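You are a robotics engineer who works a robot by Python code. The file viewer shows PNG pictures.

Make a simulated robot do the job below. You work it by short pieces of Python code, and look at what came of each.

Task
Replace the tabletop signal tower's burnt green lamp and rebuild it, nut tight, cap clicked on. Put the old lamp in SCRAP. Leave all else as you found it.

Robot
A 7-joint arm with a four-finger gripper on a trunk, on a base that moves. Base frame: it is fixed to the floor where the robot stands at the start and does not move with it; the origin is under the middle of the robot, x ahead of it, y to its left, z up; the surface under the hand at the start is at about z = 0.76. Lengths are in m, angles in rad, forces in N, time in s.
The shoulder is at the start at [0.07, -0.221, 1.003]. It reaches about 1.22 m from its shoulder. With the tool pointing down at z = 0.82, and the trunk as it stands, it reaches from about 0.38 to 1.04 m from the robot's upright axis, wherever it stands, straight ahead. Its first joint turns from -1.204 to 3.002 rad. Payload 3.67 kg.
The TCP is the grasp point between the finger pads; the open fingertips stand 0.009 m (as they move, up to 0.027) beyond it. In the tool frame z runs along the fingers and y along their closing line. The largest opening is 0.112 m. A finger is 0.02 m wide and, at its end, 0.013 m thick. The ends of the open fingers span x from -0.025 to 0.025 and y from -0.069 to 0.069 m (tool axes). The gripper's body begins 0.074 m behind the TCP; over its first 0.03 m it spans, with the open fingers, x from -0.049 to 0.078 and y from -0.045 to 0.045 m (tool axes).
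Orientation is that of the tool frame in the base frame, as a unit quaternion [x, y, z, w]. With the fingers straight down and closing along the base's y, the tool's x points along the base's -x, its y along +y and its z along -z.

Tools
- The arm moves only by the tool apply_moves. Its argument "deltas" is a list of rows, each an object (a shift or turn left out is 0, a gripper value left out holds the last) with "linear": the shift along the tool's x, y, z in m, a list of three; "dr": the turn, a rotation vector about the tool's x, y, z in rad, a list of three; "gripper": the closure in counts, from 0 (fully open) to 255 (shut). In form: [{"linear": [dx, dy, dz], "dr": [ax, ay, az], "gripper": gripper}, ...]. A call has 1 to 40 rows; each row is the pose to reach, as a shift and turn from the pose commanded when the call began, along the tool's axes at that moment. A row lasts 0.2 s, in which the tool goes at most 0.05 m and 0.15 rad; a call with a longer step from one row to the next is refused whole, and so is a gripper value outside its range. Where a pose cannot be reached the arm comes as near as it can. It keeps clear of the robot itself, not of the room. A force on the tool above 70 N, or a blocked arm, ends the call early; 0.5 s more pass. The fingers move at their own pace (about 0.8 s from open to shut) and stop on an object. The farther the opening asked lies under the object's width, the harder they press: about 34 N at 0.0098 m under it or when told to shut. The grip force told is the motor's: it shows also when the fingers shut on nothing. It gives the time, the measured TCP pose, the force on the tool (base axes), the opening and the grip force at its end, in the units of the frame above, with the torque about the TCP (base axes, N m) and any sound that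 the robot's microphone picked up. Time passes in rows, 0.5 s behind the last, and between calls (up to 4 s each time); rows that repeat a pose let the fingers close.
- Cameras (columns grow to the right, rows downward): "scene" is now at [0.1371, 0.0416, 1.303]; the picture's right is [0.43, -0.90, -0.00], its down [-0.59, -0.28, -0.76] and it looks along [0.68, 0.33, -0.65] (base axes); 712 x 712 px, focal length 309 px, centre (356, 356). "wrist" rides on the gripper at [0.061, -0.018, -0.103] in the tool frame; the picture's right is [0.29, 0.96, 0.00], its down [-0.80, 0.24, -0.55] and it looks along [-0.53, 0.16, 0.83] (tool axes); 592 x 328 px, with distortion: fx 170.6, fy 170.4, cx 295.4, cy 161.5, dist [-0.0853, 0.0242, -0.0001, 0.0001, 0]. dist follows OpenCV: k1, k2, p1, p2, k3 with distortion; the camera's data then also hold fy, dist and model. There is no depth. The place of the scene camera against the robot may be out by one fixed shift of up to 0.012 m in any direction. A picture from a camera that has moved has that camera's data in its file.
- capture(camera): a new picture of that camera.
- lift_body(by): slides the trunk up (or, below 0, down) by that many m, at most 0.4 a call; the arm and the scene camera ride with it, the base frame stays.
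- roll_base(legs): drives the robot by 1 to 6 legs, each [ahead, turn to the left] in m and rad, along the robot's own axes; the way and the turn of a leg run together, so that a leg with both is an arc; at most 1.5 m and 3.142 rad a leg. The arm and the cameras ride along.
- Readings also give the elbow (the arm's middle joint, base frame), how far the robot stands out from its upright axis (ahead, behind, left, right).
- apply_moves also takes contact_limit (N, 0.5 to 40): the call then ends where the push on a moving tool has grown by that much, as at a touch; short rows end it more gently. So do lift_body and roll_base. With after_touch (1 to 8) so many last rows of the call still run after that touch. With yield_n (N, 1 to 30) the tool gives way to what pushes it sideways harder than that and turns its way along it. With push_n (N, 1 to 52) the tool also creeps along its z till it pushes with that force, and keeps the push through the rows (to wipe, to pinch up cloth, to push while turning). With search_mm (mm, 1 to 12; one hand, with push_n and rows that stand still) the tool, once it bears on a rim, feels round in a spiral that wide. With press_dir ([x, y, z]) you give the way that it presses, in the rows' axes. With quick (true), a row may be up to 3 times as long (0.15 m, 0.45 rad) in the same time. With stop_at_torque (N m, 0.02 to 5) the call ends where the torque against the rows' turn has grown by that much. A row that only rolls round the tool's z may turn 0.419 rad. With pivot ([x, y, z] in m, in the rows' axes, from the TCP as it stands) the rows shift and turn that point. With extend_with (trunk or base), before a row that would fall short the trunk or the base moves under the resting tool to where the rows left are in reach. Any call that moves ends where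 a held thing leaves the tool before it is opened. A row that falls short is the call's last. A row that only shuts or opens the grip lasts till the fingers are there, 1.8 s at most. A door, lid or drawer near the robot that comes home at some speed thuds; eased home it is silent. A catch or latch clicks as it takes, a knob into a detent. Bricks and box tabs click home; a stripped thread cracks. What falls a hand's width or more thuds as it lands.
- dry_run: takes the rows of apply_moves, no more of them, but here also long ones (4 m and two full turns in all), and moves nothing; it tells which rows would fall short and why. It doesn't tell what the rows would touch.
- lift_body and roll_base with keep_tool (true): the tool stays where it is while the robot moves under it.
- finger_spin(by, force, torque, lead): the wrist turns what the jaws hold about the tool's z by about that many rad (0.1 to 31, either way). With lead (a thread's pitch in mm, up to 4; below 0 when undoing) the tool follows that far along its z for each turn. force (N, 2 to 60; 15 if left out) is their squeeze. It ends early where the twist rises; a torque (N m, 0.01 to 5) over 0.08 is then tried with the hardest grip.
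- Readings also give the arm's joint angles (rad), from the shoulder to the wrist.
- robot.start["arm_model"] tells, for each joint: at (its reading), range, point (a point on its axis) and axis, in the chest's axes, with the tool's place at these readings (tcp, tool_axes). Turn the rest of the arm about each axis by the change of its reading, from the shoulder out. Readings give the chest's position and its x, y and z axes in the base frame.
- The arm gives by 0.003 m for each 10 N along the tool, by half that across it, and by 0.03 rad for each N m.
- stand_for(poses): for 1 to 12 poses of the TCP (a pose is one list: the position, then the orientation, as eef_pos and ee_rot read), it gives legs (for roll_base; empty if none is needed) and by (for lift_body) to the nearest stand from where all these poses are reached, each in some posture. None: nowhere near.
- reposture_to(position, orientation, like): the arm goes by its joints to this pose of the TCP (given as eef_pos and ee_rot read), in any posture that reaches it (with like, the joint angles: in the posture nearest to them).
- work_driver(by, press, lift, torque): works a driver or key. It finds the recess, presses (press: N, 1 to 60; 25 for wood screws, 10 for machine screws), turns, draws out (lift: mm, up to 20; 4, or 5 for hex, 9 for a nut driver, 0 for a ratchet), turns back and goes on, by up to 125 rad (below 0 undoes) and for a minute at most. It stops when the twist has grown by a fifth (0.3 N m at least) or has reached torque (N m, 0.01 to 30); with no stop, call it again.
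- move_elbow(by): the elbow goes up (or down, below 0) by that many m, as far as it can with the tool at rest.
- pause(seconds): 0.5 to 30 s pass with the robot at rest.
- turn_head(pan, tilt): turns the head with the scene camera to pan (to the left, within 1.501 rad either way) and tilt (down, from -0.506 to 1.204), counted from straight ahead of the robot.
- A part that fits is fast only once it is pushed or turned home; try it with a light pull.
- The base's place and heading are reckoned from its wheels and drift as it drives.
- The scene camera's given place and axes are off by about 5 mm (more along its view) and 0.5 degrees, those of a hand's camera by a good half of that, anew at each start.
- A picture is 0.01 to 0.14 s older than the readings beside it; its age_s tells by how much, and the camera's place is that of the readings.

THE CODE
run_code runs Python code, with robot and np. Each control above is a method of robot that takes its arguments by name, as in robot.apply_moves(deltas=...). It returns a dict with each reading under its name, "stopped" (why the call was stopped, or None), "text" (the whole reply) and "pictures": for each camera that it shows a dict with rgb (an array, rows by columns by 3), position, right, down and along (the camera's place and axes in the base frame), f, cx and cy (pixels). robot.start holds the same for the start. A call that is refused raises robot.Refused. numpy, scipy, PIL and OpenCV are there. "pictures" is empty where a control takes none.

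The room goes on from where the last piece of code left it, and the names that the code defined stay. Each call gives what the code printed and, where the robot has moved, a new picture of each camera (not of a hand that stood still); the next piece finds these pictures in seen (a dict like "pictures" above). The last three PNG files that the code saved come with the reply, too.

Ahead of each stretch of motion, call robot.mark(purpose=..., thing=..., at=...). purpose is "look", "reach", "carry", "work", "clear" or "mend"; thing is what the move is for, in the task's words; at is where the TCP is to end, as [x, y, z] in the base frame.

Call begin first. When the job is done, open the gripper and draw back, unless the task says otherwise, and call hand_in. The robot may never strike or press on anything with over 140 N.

Request:
begin()

```text
The code runs in /workdir/runs/start0.
t: 0.0
eef_pos: [0.4781, 0.2469, 1.1024]
ee_rot: [0.0, 1.0, 0.0, 0.0]
force: [-0.5, -0.1, -0.7]
torque: [0.01, 0.01, 0.01]
finger_gap: 0.112
finger_force: 0.0
joint angles: [2.164, 0.093, 1.646, 1.744, 2.175, 1.587, -1.461]
elbow: [0.5005, -0.234, 1.2963]
trunk travel left (down, up): [-0.451, 0.389]
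robot x, y, heading: [-0.0033, -0.0026, 0.0]
stands out: [0.586, 0.28, 0.325, 0.307]
chest position: [-0.0006, -0.001, 1.0037]
chest axes: [[1.0, 0.0, -0.0002], [0.0, 1.0, 0.0001], [0.0002, -0.0001, 1.0]]
head pan, tilt: [0.449, 0.709]
at 0 s; pictures: scene, wrist
```

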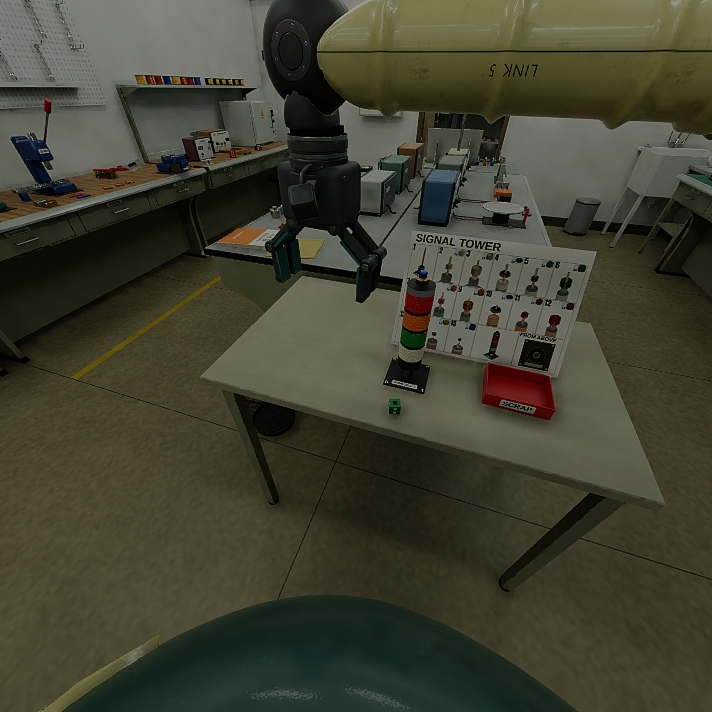

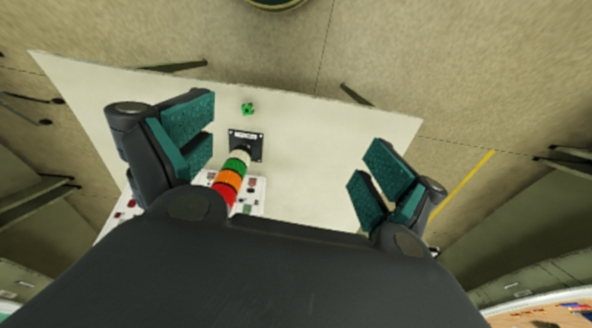

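```python
from PIL import Image
import cv2, json
s=robot.start
print({k:(v if k not in('pictures',) else None) for k,v in s.items()})
sc=s['pictures']['scene']
print({k:v for k,v in sc.items() if k!='rgb'})
print({k:v for k,v in s['pictures']['wrist'].items() if k!='rgb'})
def crop(p,x0,y0,x1,y1,k,name,gain=1.0):
    a=p['rgb'] if isinstance(p,dict) else p
    a=np.clip(a[y0:y1,x0:x1].astype(float)*gain,0,255).astype(np.uint8)
    a=cv2.resize(a,None,fx=k,fy=k,interpolation=cv2.INTER_CUBIC)
    Image.fromarray(a).save(name)
crop(sc,370,220,610,430,5,'a.png',1.7)
```

```text
{'stopped': None, 'text': 't: 0.0\neef_pos: [0.4781, 0.2469, 1.1024]\nee_rot: [0.0, 1.0, 0.0, 0.0]\nforce: [-0.5, -0.1, -0.7]\ntorque: [0.01, 0.01, 0.01]\nfinger_gap: 0.112\nfinger_force: 0.0\njoint angles: [2.164, 0.093, 1.646, 1.744, 2.175, 1.587, -1.461]\nelbow: [0.5005, -0.234, 1.2963]\ntrunk travel left (down, up): [-0.451, 0.389]\nrobot x, y, heading: [-0.0033, -0.0026, 0.0]\nstands out: [0.586, 0.28, 0.325, 0.307]\nchest position: [-0.0006, -0.001, 1.0037]\nchest axes: [[1.0, 0.0, -0.0002], [0.0, 1.0, 0.0001], [0.0002, -0.0001, 1.0]]\nhead pan, tilt: [0.449, 0.709]', 't': 0.0, 'eef_pos': [0.4781, 0.2469, 1.1024], 'ee_rot': [0.0, 1.0, 0.0, 0.0], 'force': [-0.5, -0.1, -0.7], 'torque': [0.01, 0.01, 0.01], 'finger_gap': 0.112, 'finger_force': 0.0, 'joint angles': [2.164, 0.093, 1.646, 1.744, 2.175, 1.587, -1.461], 'elbow': [0.5005, -0.234, 1.2963], 'trunk travel left (down, up)': [-0.451, 0.389], 'robot x, y, heading': [-0.0033, -0.0026, 0.0], 'stands out': [0.586, 0.28, 0.325, 0.307], 'chest position': [-0.0006, -0.001, 1.0037], 'chest axes': [[1.0, 0.0, -0.0002], [0.0, 1.0, 0.0001], [0.0002, -0.0001, 1.0]], 'head pan, tilt': [0.449, 0.709], 'pictures': None, 'arm_model': {'at': [2.16438, 0.09198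, 1.6455, 1.74428, 2.17468, 1.58598, -1.46084], 'range': [[-1.15192, 2.96706], [-0.40143, 2.56563], [-2.56563, 2.56563], [0.03491, 2.51327], [-2.86234, 2.86234], [-2.00713, 2.00713], [-3.00197, 3.00197]], 'point': [[0.0698, -0.1361, 0.0001], [0.0698, -0.2214, 0.0001], [0.1986, -0.2357, 0.087], [0.5002, -0.2328, 0.294], [0.5134, -0.0771, 0.3171], [0.4779, 0.2473, 0.322], [0.4779, 0.2473, 0.267]], 'axis': [[0.0, -1.0, 0.0001], [0.5595, -0.0001, -0.8288], [0.8253, -0.0918, 0.5572], [-0.5637, -0.0743, 0.8227], [-0.1089, 0.9939, 0.0151], [-0.9941, -0.1089, -0.0007], [0.0008, 0.0, -1.0]], 'slides': [False, False, False, False, False, False, False], 'tcp': [0.4781, 0.2473, 0.1005], 'tool_axes': [[-1.0, 0.0008, -0.0008], [0.0008, 1.0, 0.0], [0.0008, 0.0, -1.0]]}}
{'position': array([0.1371, 0.0416, 1.303 ]), 'right': array([ 4.338e-01, -9.010e-01, -2.000e-04]), 'down': array([-0.5864, -0.2822, -0.7593]), 'along': array([ 0.6841,  0.3295, -0.6507]), 'f': 308.9, 'cx': 356.0, 'cy': 356.0, 'age_s': 0.028}
{'position': array([0.4169, 0.2291, 1.2055]), 'right': array([-2.874e-01,  9.578e-01,  3.000e-04]), 'down': array([0.7973, 0.2391, 0.5543]), 'along': array([ 0.5308,  0.1595, -0.8324]), 'f': 170.6, 'cx': 295.4, 'cy': 161.5, 'fy': 170.4, 'dist': array([-0.0853,  0.0242, -0.0001,  0.0001,  0.    ]), 'model': 'radial', 'age_s': 0.026}
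at 0 s; pictures: a.png
```

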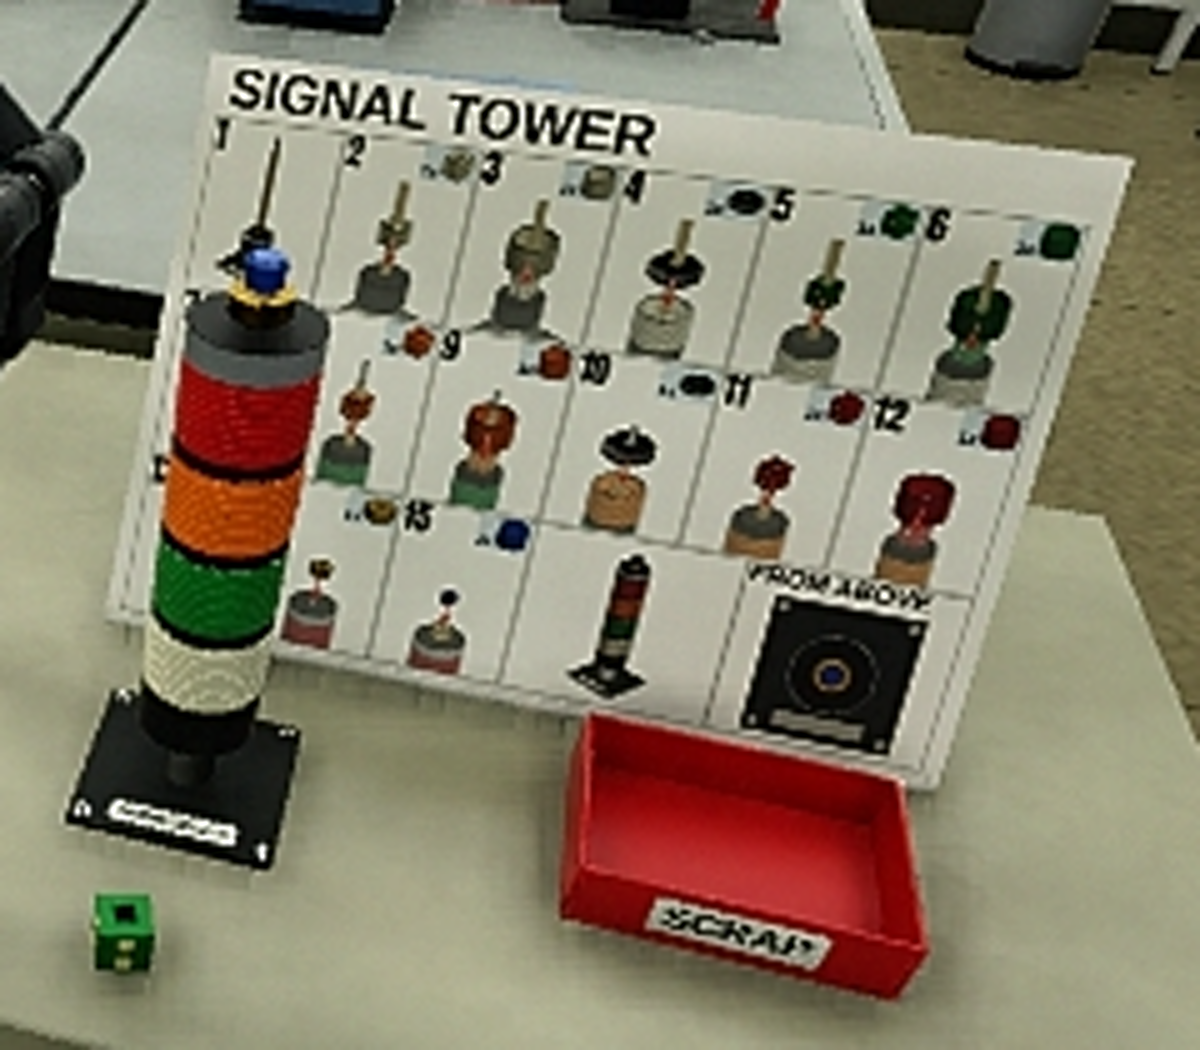

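```python
from scipy.spatial.transform import Rotation as Rot
def ray(p,u,v):
    if 'dist' in p and p['dist'] is not None:
        K=np.array([[p['f'],0,p['cx']],[0,p['fy'],p['cy']],[0,0,1]])
        x,y=cv2.undistortPointsIter(np.array([[[u,v]]],float),K,np.array(p['dist']),None,None,(3,100,1e-9))[0,0]
    else:
        x,y=(u-p['cx'])/p['f'],(v-p['cy'])/p['f']
    d=np.array(p['along'])+x*np.array(p['right'])+y*np.array(p['down'])
    return np.array(p['position']),d/np.linalg.norm(d)
def onz(p,u,v,z):
    o,d=ray(p,u,v); return o+d*(z-o[2])/d[2]
def proj(p,P):
    P=np.atleast_2d(P)-np.array(p['position'])
    x=P@np.array(p['right']);y=P@np.array(p['down']);z=P@np.array(p['along'])
    x=x/z;y=y/z
    if 'dist' in p and p['dist'] is not None:
        k1,k2,p1,p2,k3=p['dist'];r2=x*x+y*y;g=1+k1*r2+k2*r2*r2+k3*r2**3
        x,y=x*g+2*p1*x*y+p2*(r2+2*x*x),y*g+p1*(r2+2*y*y)+2*p2*x*y
        return np.c_[p['cx']+p['f']*x,p['cy']+p['fy']*y]
    return np.c_[p['cx']+p['f']*x,p['cy']+p['f']*y]
def tri(*obs):
    A=np.zeros((3,3));b=np.zeros(3);rs=[]
    for p,u,v in obs:
        o,d=ray(p,u,v);M=np.eye(3)-np.outer(d,d);A+=M;b+=M@o;rs.append((o,M))
    X=np.linalg.solve(A,b);return X,[np.linalg.norm(M@(X-o)) for o,M in rs]
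np.set_printoptions(precision=4,suppress=True)
wr=s['pictures']['wrist']
crop(sc,375,255,455,425,8,'a.png',1.8)
crop(wr,190,90,290,220,9,'b.png',1.0)
crop(sc,395,225,605,385,7,'c.png',1.8)
for n,(u,v) in dict(c1=(201,376),c2=(664,503),c3=(301,277),c4=(591,323),lamp=(394.5,412),b1=(383.5,384),b2=(424.5,393.5),b3=(430.5,365),b4=(392.5,357.5),s1=(482,403),s2=(549.5,419),sh1=(392,344),sh2=(557,378)).items():
    print(n,onz(sc,u,v,0.76))
print(tri((sc,201,376),(wr,423,119)),tri((sc,664,503),(wr,27,50)))
```

```text
c1 [0.4696 0.6339 0.76  ]
c2 [ 0.5864 -0.3356  0.76  ]
c3 [1.0374 0.7102 0.76  ]
c4 [ 1.1633 -0.2689  0.76  ]
lamp [0.5723 0.156  0.76  ]
b1 [0.6424 0.2104 0.76  ]
b2 [0.6554 0.1114 0.76  ]
b3 [0.7598 0.1255 0.76  ]
b4 [0.7449 0.2255 0.76  ]
s1 [ 0.684  -0.0158  0.76  ]
s2 [ 0.7007 -0.1555  0.76  ]
sh1 [0.7992 0.2474 0.76  ]
sh2 [ 0.8493 -0.1717  0.76  ]
(array([0.4578, 0.6062, 0.7788]), [np.float64(0.005227040943164368), np.float64(0.005227040943164204)]) (array([ 0.581 , -0.3309,  0.7696]), [np.float64(0.0021447662971584027), np.float64(0.0021447662971584283)])
at 0 s; pictures: a.png, b.png, c.png
```

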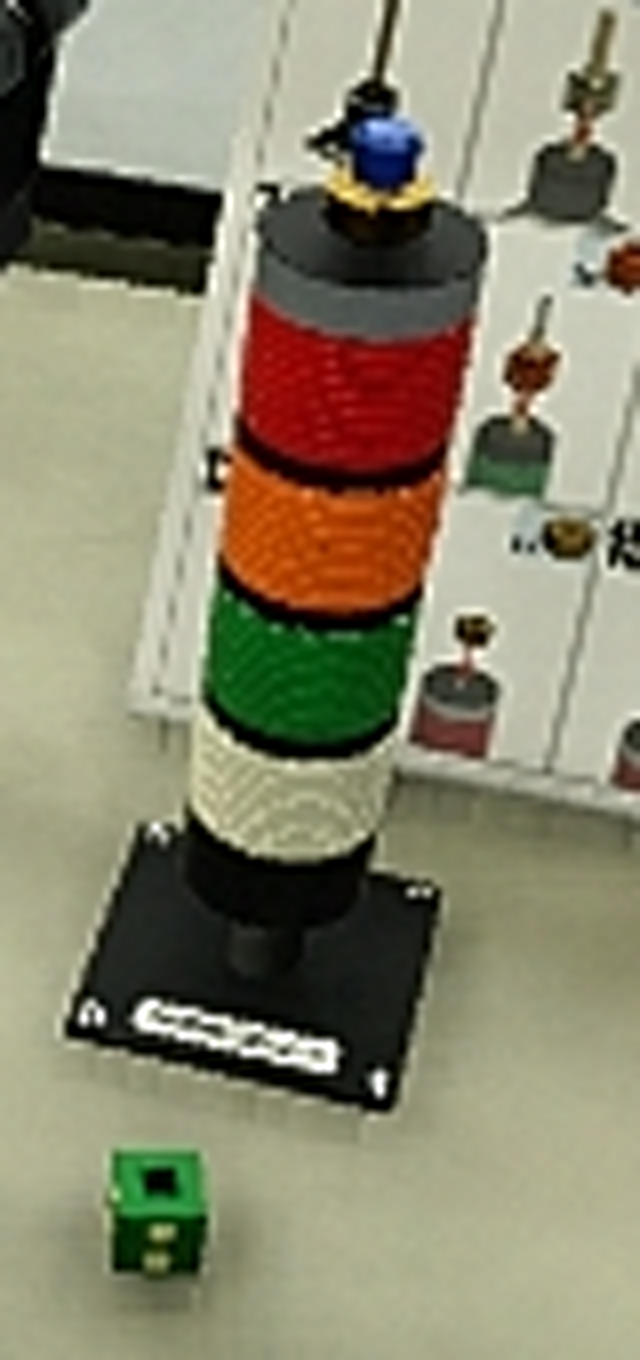

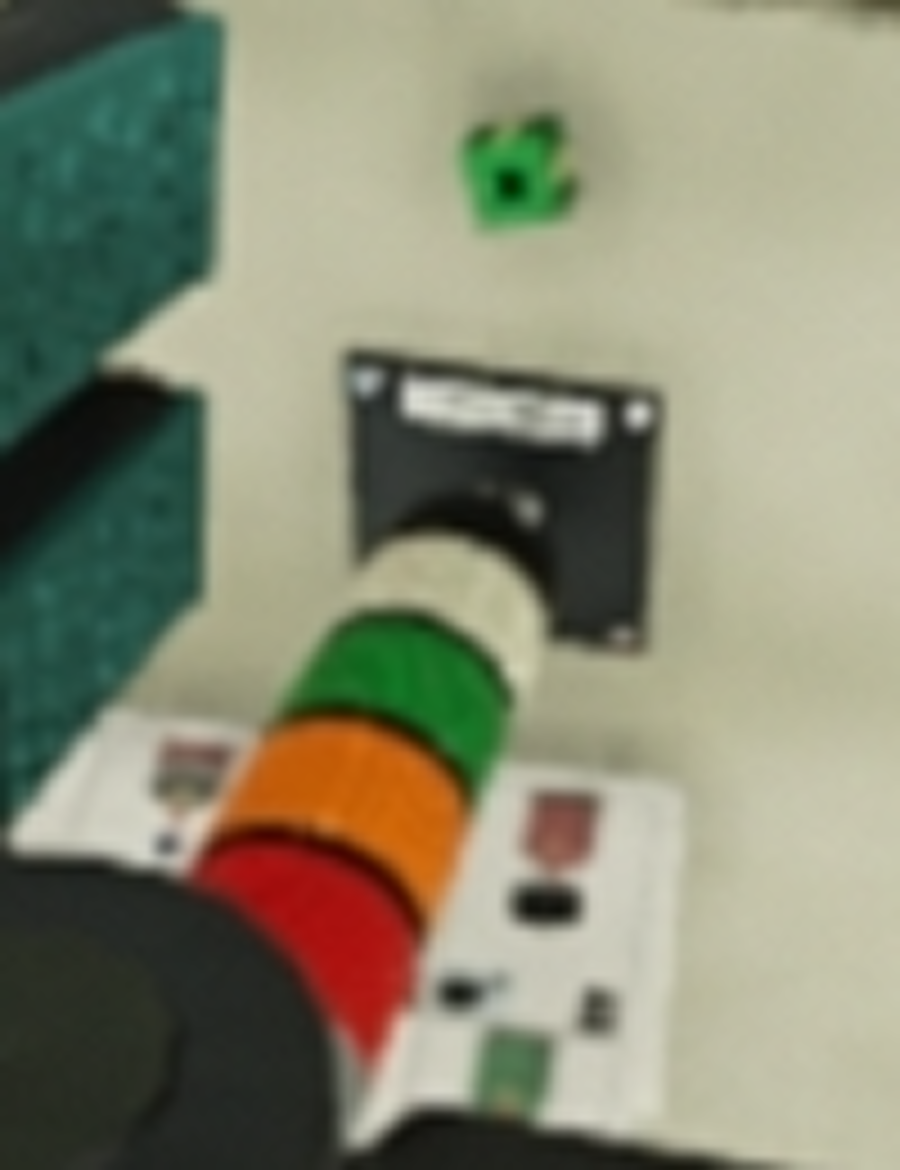

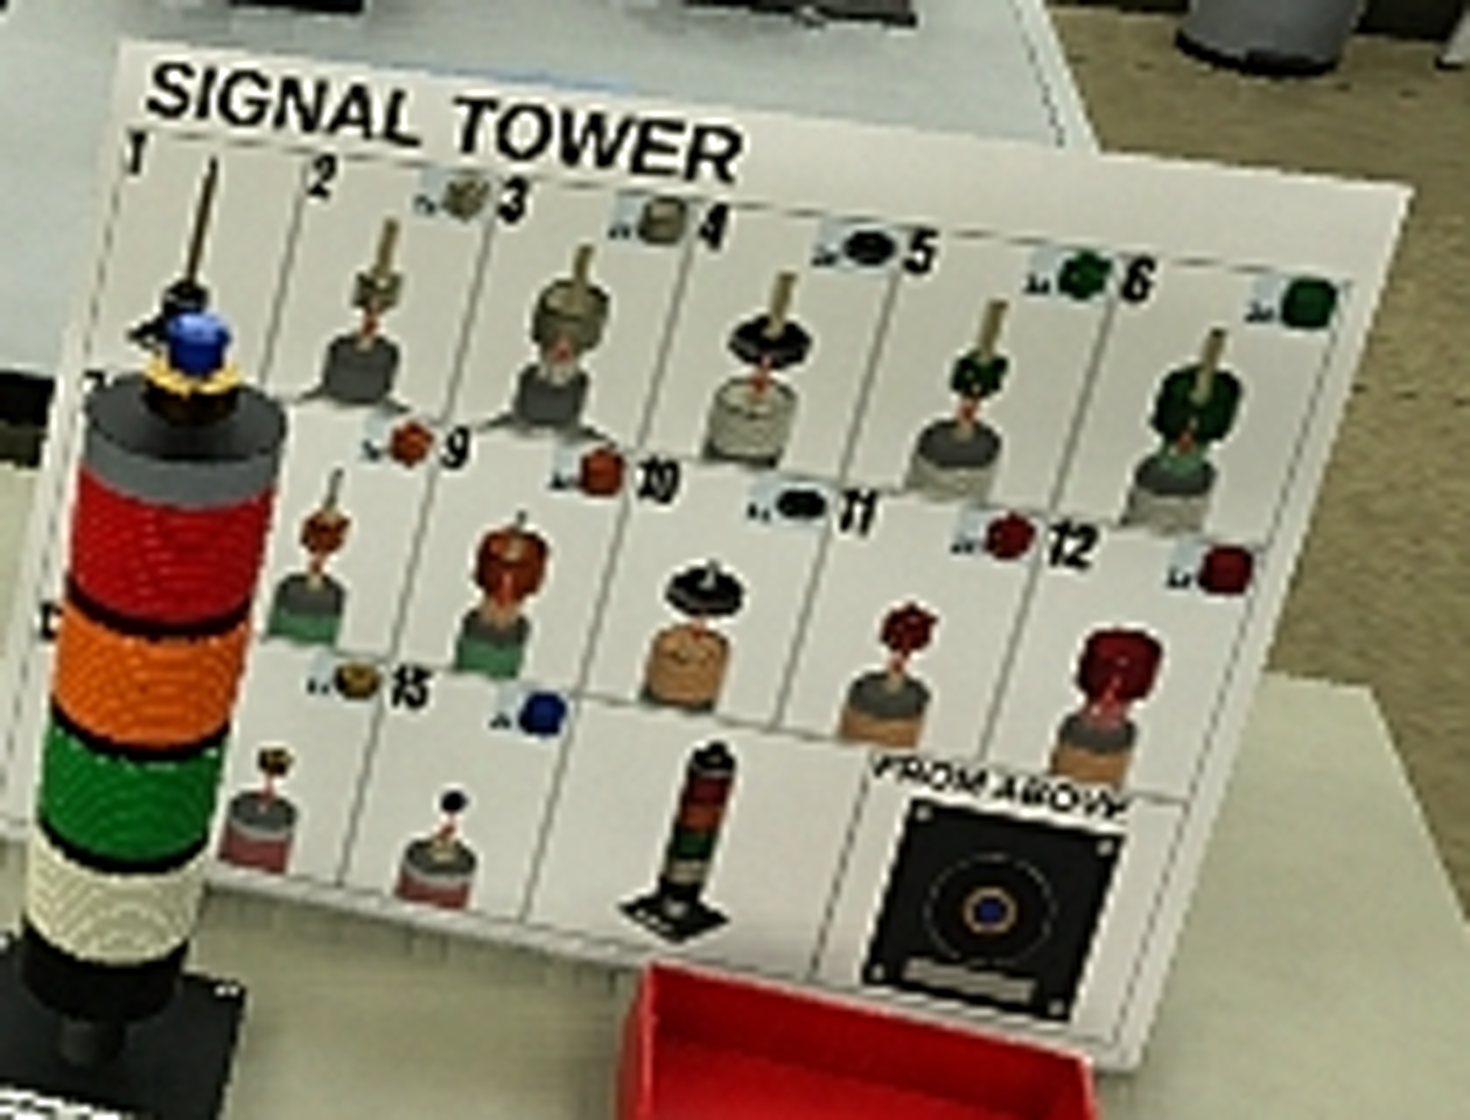

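```python
def A(u,v): return (sc,375+(u+.5)/8-.5,255+(v+.5)/8-.5)
def B(u,v): return (wr,190+(u+.5)/9-.5,90+(v+.5)/9-.5)
print('screw FL',tri(A(92,1015),B(637,413)))
print('screw FR',tri(A(378,1083),B(367,381)))
print('screw BL',tri(A(158,832),B(623,635)))
print('lamp top',tri(A(160,1180),B(510,184)))
for n,(u,v) in dict(FL=(92,1015),FR=(378,1083),BL=(158,832),BR=(420,890)).items(): print(n,onz(*A(u,v),0.768))
C=np.mean([onz(*A(u,v),0.768) for u,v in [(92,1015),(378,1083),(158,832),(420,890)]],0);print(C)
def hz(p,u,v,xy,r=0):
    o,d=ray(p,u,v); h=np.linalg.norm(d[:2]); e=d[:2]/h
    t=((np.array(xy)-o[:2])@e-r)/h
    return o+d*t
for n,(u,v,r) in dict(captop=(388,135,0),nuttop=(381,187,0),covertop=(373,235,0),coverfront=(366,287,.029),coverbot=(360,340,.029),red_bot=(342,470,.029),or_top=(340,490,.029),or_bot=(322,611,.029),gr_top=(320,629,.029),gr_bot=(302,741,.029),wh_top=(300,759,.029),wh_bot=(286,860,.029),base_bot=(275,925,.029)).items():
    print(n,hz(*A(u,v),C[:2],r))
print(hz(*A(258,225),C[:2]),hz(*A(490,250),C[:2]))
print(hz(*A(350,150),C[:2]),hz(*A(424,155),C[:2]))
print(hz(*A(326,190),C[:2]),hz(*A(435,195),C[:2]))
```

```text
screw FL (array([0.626 , 0.197 , 0.7913]), [np.float64(0.002499681209462506), np.float64(0.0024996812094624553)])
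screw FR (array([0.6423, 0.1158, 0.7843]), [np.float64(0.0019128713457037328), np.float64(0.0019128713457037332)])
screw BL (array([0.7003, 0.2062, 0.7994]), [np.float64(0.0011444754524458929), np.float64(0.0011444754524458027)])
lamp top (array([0.5625, 0.1538, 0.8064]), [np.float64(0.0024994908401708687), np.float64(0.0024994908401707186)])
FL [0.6457 0.2056 0.768 ]
FR [0.656  0.1192 0.768 ]
BL [0.734 0.217 0.768]
BR [0.7438 0.1314 0.768 ]
[0.6949 0.1683 0.768 ]
captop [0.6951 0.1671 1.0397]
nuttop [0.6952 0.1669 1.0262]
covertop [0.6951 0.1671 1.0133]
coverfront [0.6669 0.1605 1.0144]
coverbot [0.667  0.1601 1.0002]
red_bot [0.6671 0.1597 0.9632]
or_top [0.6671 0.1594 0.9573]
or_bot [0.6672 0.1593 0.9195]
gr_top [0.6672 0.1591 0.9137]
gr_bot [0.6671 0.1594 0.8755]
wh_top [0.6672 0.1592 0.8691]
wh_bot [0.6673 0.1588 0.8318]
base_bot [0.6672 0.1591 0.8062]
[0.6876 0.1944 1.0135] [0.6999 0.139  1.0134]
[0.6932 0.1753 1.035 ] [0.697  0.1581 1.0357]
[0.6921 0.1796 1.0241] [0.6977 0.1541 1.0257]
at 0 s; pictures: none, as the robot has not moved
```

```python
from scipy.spatial.transform import Slerp
def ori(az,pitch=90):
    # az: azimuth of tool x (camera side) in deg; pitch: tool z below horizontal
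    a,t=np.radians(az),np.radians(pitch)
    h=np.array([np.cos(a),np.sin(a),0]);up=np.array([0,0,1.])
    z=np.cos(t)*h-np.sin(t)*up; x=np.sin(t)*h+np.cos(t)*up
    return Rot.from_matrix(np.c_[x,np.cross(z,x),z])
class S: pass
S.p=np.array(s['eef_pos']);S.R=Rot.from_quat(s['ee_rot']);S.g=0;S.last=s;S.log=[]
def show(r):
    print('t',r['t'],'pos',r['eef_pos'],'err',np.round((np.array(r['eef_pos'])-S.p)*1e3,1),'rerr',np.round((Rot.from_quat(r['ee_rot'])*S.R.inv()).as_rotvec(),4),'F',r['force'],'T',r['torque'],'gap',r['finger_gap'],'ff',r['finger_force'],'stop',r['stopped'])
    std=('t:','eef_pos','ee_rot','force:','torque:','finger_','joint angles','elbow','trunk travel','robot x','stands out','chest ','head pan')
    for l in r['text'].split('\n'):
        if not l.startswith(std): print('   >',l)
def sync(r):
    S.p=np.array(r['eef_pos']);S.R=Rot.from_quat(r['ee_rot']);S.last=r
def rows_of(poses):
    rows=[]
    for p,R,g in poses:
        row={'linear':S.R.inv().apply(np.array(p)-S.p).tolist(),'dr':(S.R.inv()*R).as_rotvec().tolist()}
        if g is not None: row['gripper']=float(g)
        rows.append(row)
    return rows
def send(poses,quiet=False,**kw):
    r=robot.apply_moves(deltas=rows_of(poses),**kw)
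    S.p=np.array(poses[-1][0],float);S.R=poses[-1][1]
    for _,_,g in poses:
        if g is not None:S.g=g
    S.last=r;S.log.append(r)
    if not quiet: show(r)
    if r['stopped'] or 'push_n' in kw or 'yield_n' in kw: sync(r)
    return r
def plan(wps,v=0.15,w=0.5,g=None,blend=0.03,nmin=2,gspan=(0,1)):
    # wps: list of (p,R or None); rounded corners and a smooth speed profile
    P=[S.p];Rs=[S.R]
    for p,R in wps: P.append(np.array(p,float));Rs.append(R if R is not None else Rs[-1])
    T=[0]
    for i in range(1,len(P)): T.append(T[-1]+max(np.linalg.norm(P[i]-P[i-1])/v,(Rs[i]*Rs[i-1].inv()).magnitude()/w,1e-3))
    T=np.array(T);P=np.array(P);sl=Slerp(T,Rot.concatenate(Rs))
    def lin(t): return np.array([np.interp(t,T,P[:,k]) for k in range(3)])
    def pos(t):
        for i in range(1,len(P)-1):
            b=min(blend/v,(T[i]-T[i-1])/2,(T[i+1]-T[i])/2)
            if abs(t-T[i])<b:
                u=(t-T[i]+b)/(2*b);return (1-u)**2*lin(T[i]-b)+2*u*(1-u)*P[i]+u*u*lin(T[i]+b)
        return lin(t)
    ta=min(0.6,T[-1]);n=max(nmin,int(np.ceil((T[-1]+ta)/0.2)));tot=n*0.2
    tt=np.linspace(0,tot,n*20+1);ta=min(max(ta,0.2),tot/2)
    vel=np.sin(np.pi/2*np.clip(np.minimum(tt,tot-tt)/ta,0,1))**2;c=np.r_[0,np.cumsum((vel[1:]+vel[:-1])/2)];c=c/c[-1]*T[-1]
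    out=[]
    for k in range(1,n+1):
        t=min(c[k*20],T[-1])
        gg=None if g is None else S.g+(g-S.g)*np.clip((k/n-gspan[0])/(gspan[1]-gspan[0]),0,1)
        out.append((pos(t),sl(t),gg))
    return out
def go(p,R=None,v=0.15,w=0.5,g=None,via=(),hold=0,blend=0.03,gspan=(0,1),**kw):
    ps=plan(list(via)+[(p,R)],v,w,g,blend,gspan=gspan)
    ps+= [ps[-1]]*hold
    assert len(ps)<=40,len(ps)
    return send(ps,**kw)
def grip(g,n=1,**kw): return send([(S.p,S.R,g)]*n,**kw)
robot.mark(purpose='reach',thing='cap',at=[0.695,0.167,1.056])
r1=go([0.665,0.175,1.11],ori(160))
print(r1['pictures'].keys())
crop(r1['pictures']['wrist'],0,0,592,328,2.5,'a.png')
```

```text
t 2.5 pos [0.6664, 0.1756, 1.1119] err [1.4 0.6 1.9] rerr [ 0.0023  0.0016 -0.0006] F [0.0, 0.6, 0.0] T [0.03, 0.0, -0.01] gap 0.112 ff 0.1 stop None
   > joints allow a turn about the tool's z of: [4.887, -1.571]
dict_keys([])
Traceback (most recent call last):
  File "code4", line 66, in <module>
    crop(r1['pictures']['wrist'],0,0,592,328,2.5,'a.png')
         ~~~~~~~~~~~~~~^^^^^^^^^
KeyError: 'wrist'
at 3 s; pictures: scene, wrist
```

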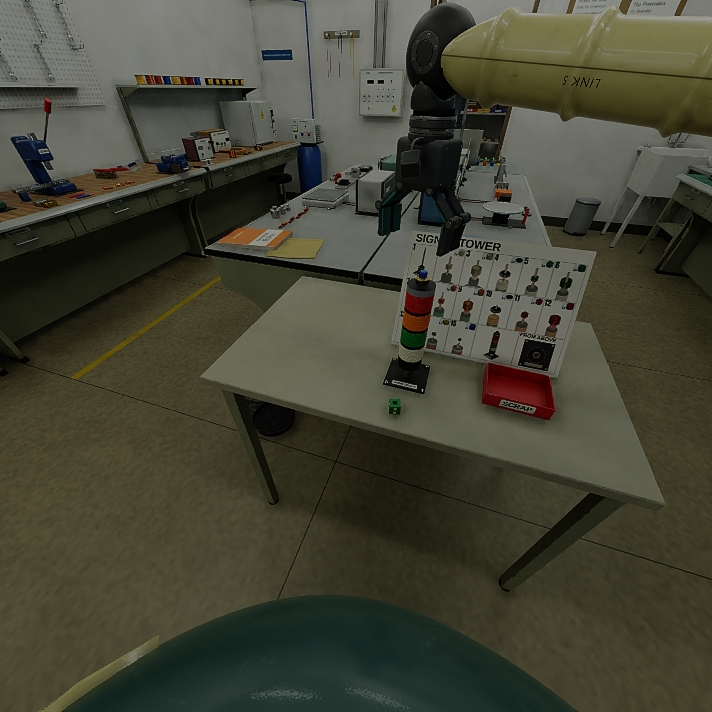

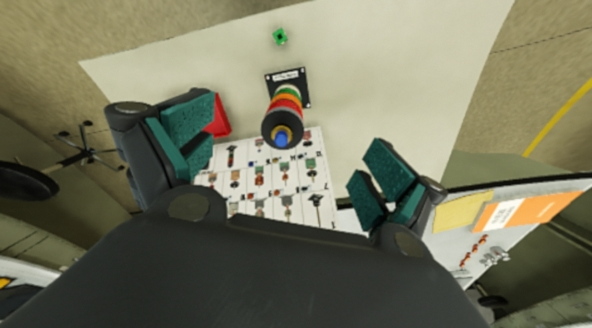

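```python
def cap(cam,n=4):
    rs=[robot.capture(camera=cam) for _ in range(n)]
    p=dict(rs[-1]['pictures'][cam]);p['rgb']=np.mean([r['pictures'][cam]['rgb'] for r in rs],0)
    p['r']={k:v for k,v in rs[-1].items() if k!='pictures'}
    return p
w1=cap('wrist');s1=cap('scene')
print(w1['r']);print(w1['position'],s1['position'])
crop(w1,240,20,330,160,8,'a.png')
a=w1['rgb'][120:235,190:345][::-1,::-1]
crop(a,0,0,155,115,9,'b.png')
crop(s1,365,170,485,320,8,'c.png',1.8)
```

```text
{'stopped': None, 'text': 'taken', 'taken': ''}
[0.6021 0.1792 1.2132] [0.1371 0.0416 1.303 ]
at 3 s; pictures: a.png, b.png, c.png
```

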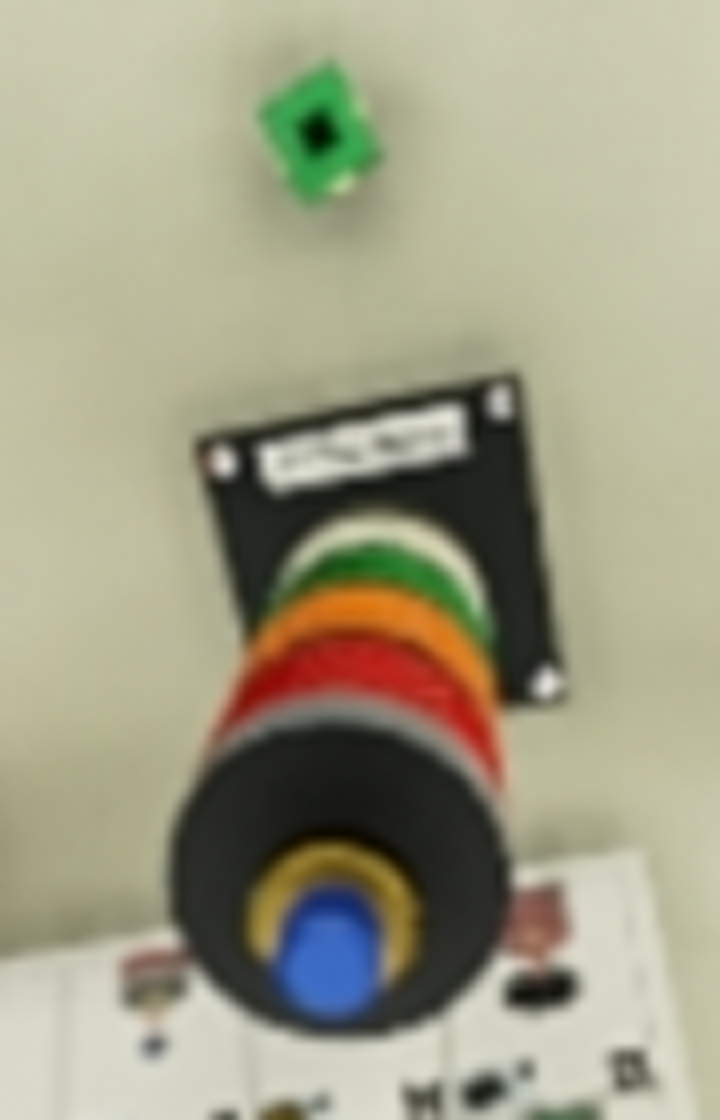

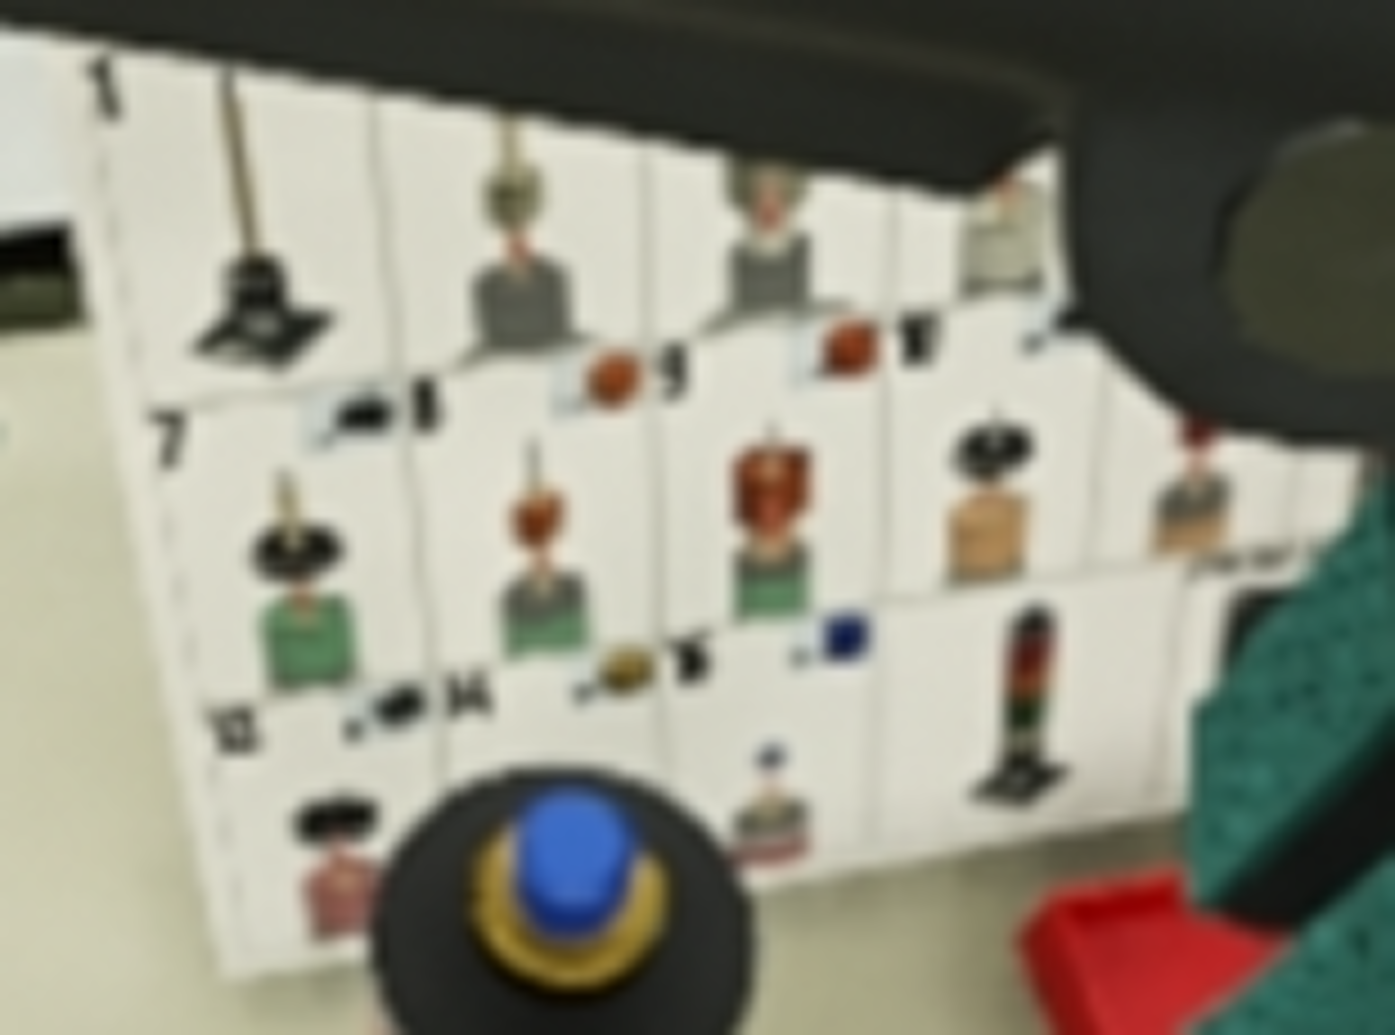

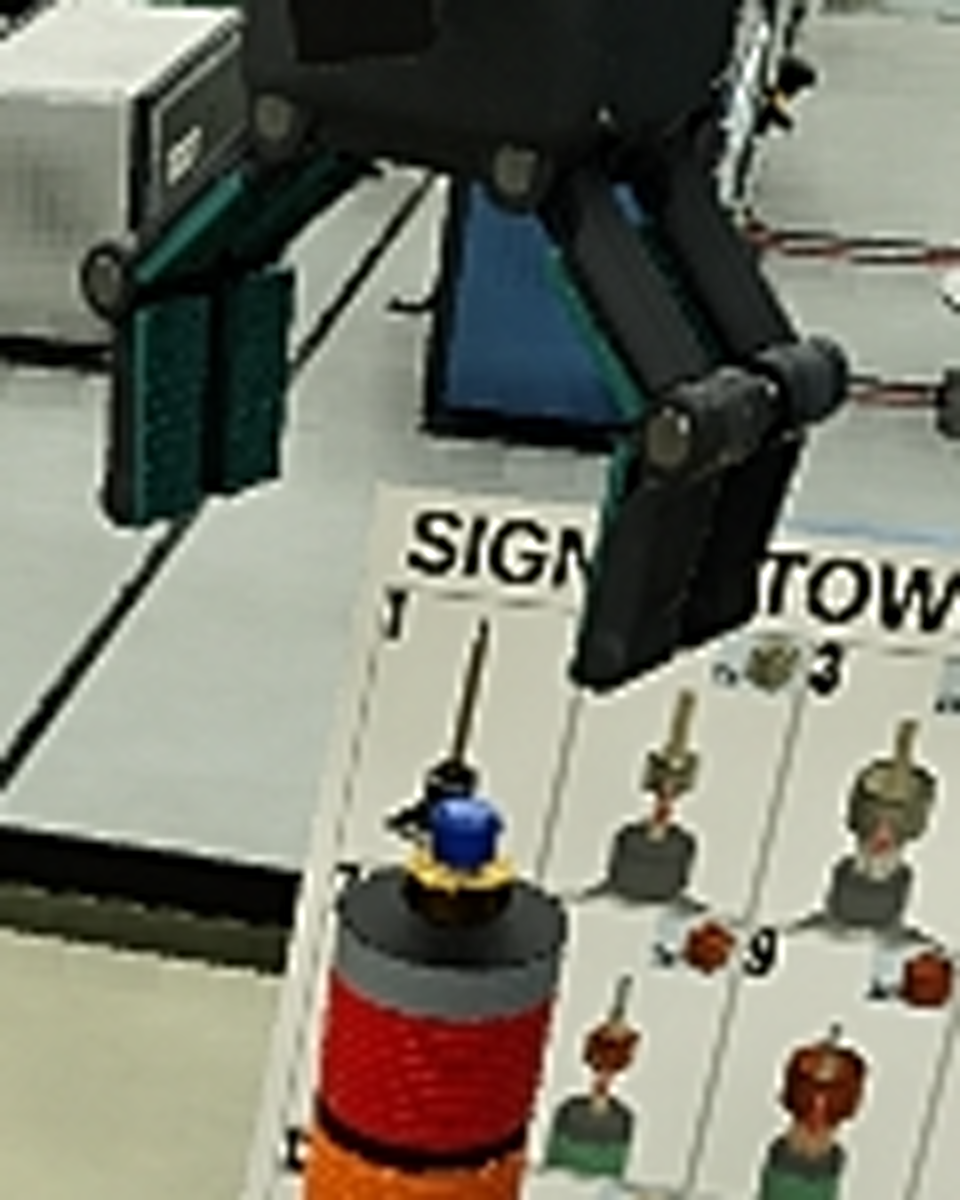

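```python
def camR(p): return np.c_[p['right'],p['down'],p['along']]
R0=Rot.from_quat(s['ee_rot']).as_matrix()
Rtc=R0.T@camR(wr);ptc=R0.T@(wr['position']-np.array(s['eef_pos']))
def tcp_of(p):
    R=Rot.from_matrix(camR(p)@Rtc.T);return p['position']-R.apply(ptc),R
print(ptc,tcp_of(w1)[0],(tcp_of(w1)[1]*S.R.inv()).as_rotvec(),tcp_of(seen['wrist'])[0])
def Z(p,x0,y0,k): return lambda u,v:(p,x0+(u+.5)/k-.5,y0+(v+.5)/k-.5)
W=Z(w1,240,20,8)
print('screw FL',tri(A(92,1015),W(501,402)),tri(B(637,413),W(501,402)))
print('screw FR',tri(A(378,1083),W(221,461)),tri(B(367,381),W(221,461)))
print('screw BL',tri(A(158,832),W(546,683)),tri(B(623,635),W(546,683)))
print('lamp top',tri(A(160,1180),W(318,131)),tri(B(510,184),W(318,131)))
print('cap',tri(A(388,135),W(329,966)))
print('nut',tri(A(381,187),W(334,920)))
print('cover',tri(A(373,235),W(340,880)))
```

```text
[ 0.0612 -0.0178 -0.1031] [0.6654 0.1752 1.1099] [0.0013 0.0028 0.0004] [0.6654 0.1752 1.1099]
screw FL (array([0.6368, 0.1978, 0.7788]), [np.float64(0.004670327898630044), np.float64(0.004670327898629909)]) (array([0.6389, 0.1935, 0.7698]), [np.float64(0.00012876303462757959), np.float64(0.00012876303462756012)])
screw FR (array([0.6478, 0.1145, 0.7784]), [np.float64(0.00363178118737124), np.float64(0.0036317811873712645)]) (array([0.6497, 0.1108, 0.7734]), [np.float64(0.0006011628921095559), np.float64(0.0006011628921095162)])
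screw BL (array([0.7172, 0.2079, 0.7843]), [np.float64(0.003971451027608975), np.float64(0.003971451027608904)]) (array([0.722 , 0.2043, 0.7702]), [np.float64(0.0006748947929611958), np.float64(0.0006748947929610812)])
lamp top (array([0.5693, 0.1532, 0.7974]), [np.float64(0.004424552995827422), np.float64(0.004424552995827346)]) (array([0.5702, 0.1486, 0.7905]), [np.float64(0.00014609741104963463), np.float64(0.00014609741104966255)])
cap (array([0.6822, 0.1615, 1.047 ]), [np.float64(0.0027938530792314736), np.float64(0.002793853079231524)])
nut (array([0.6814, 0.1612, 1.0341]), [np.float64(0.0026473798330303813), np.float64(0.002647379833030445)])
cover (array([0.6806, 0.1613, 1.0219]), [np.float64(0.002544931010717655), np.float64(0.002544931010717584)])
at 3 s; pictures: none, as the robot has not moved
```

```python
for az in (20,40,60,80):
    for pit in (15,30):
        h=np.array([np.cos(np.radians(az)),np.sin(np.radians(az)),0])
        T=np.array([0.685,0.158,0.92])
        ps=[([0.685,0.158,1.07],ori(90),None),([0.60,0.0,0.79],ori(az),None),(T-0.1*h,ori(az,pit),None),(T,ori(az,pit),None),(T+[0,0,0.19],ori(az,pit),None),([0.66,0.32,1.11],ori(az,pit),None),([0.66,0.32,0.80],ori(az,pit),None),([0.74,-0.08,0.85],ori(az,50),None),([0.57,0.15,0.79],ori(az,35),None)]
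        r=robot.dry_run(deltas=rows_of(ps));print(az,pit,r['text'])
# lamp corners
for u,v in [(333,60),(259,110),(305,200),(379,152)]: print(onz(*W(u,v),0.79))
```

```text
20 15 every row is in reach
20 30 every row is in reach
40 15 every row is in reach
40 30 every row is in reach
60 15 every row is in reach
60 30 every row is in reach
80 15 every row is in reach
80 30 every row is in reach
[0.5551 0.1538 0.79  ]
[0.5646 0.1338 0.79  ]
[0.5853 0.1435 0.79  ]
[0.5757 0.1638 0.79  ]
at 3 s; pictures: scene, wrist
```

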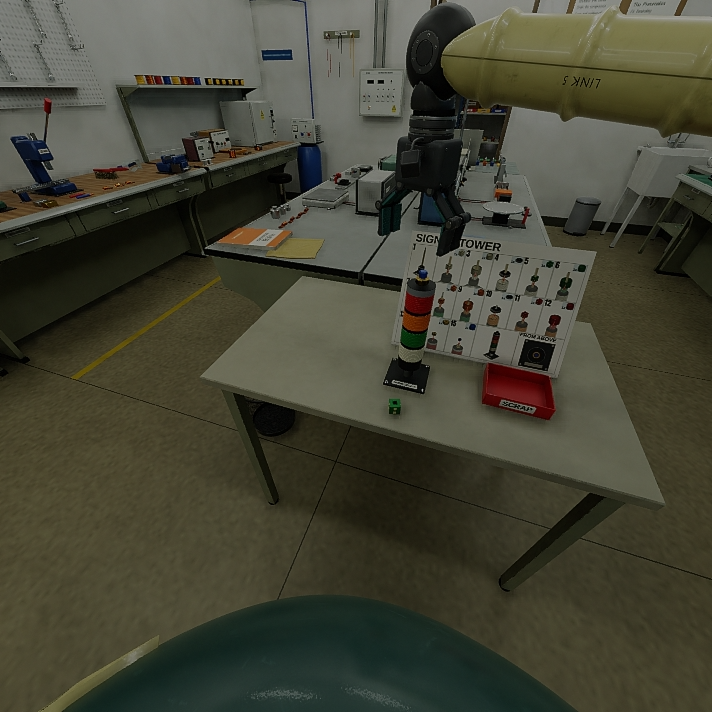

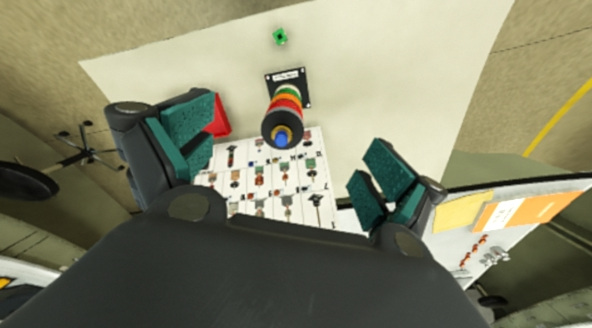

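```python
robot.mark(purpose='reach',thing='cap',at=[0.684,0.158,1.06])
r=go([0.684,0.158,1.09],ori(70),g=160,w=0.65)
w2=cap('wrist');s2=cap('scene')
print(tcp_of(w2)[0],(tcp_of(w2)[1]*S.R.inv()).as_rotvec(),s2['position'],r['joint angles'])
crop(w2,200,60,390,220,7,'a.png')
crop(s2,365,190,485,340,8,'c.png',1.8)
```

```text
t 6.0 pos [0.6844, 0.1583, 1.0913] err [0.4 0.3 1.3] rerr [-0.0011  0.0016 -0.0019] F [0.2, 0.0, 0.6] T [-0.02, -0.02, 0.02] gap 0.0422 ff 0.0 stop None
   > joints allow a turn about the tool's z of: [3.316, -3.142]
[0.6845 0.1592 1.09  ] [-0.0018 -0.0007  0.0006] [0.1372 0.0415 1.303 ] [2.278, 0.166, 1.248, 1.489, 2.279, 1.485, -0.049]
at 6 s; pictures: scene, wrist, a.png, c.png
```

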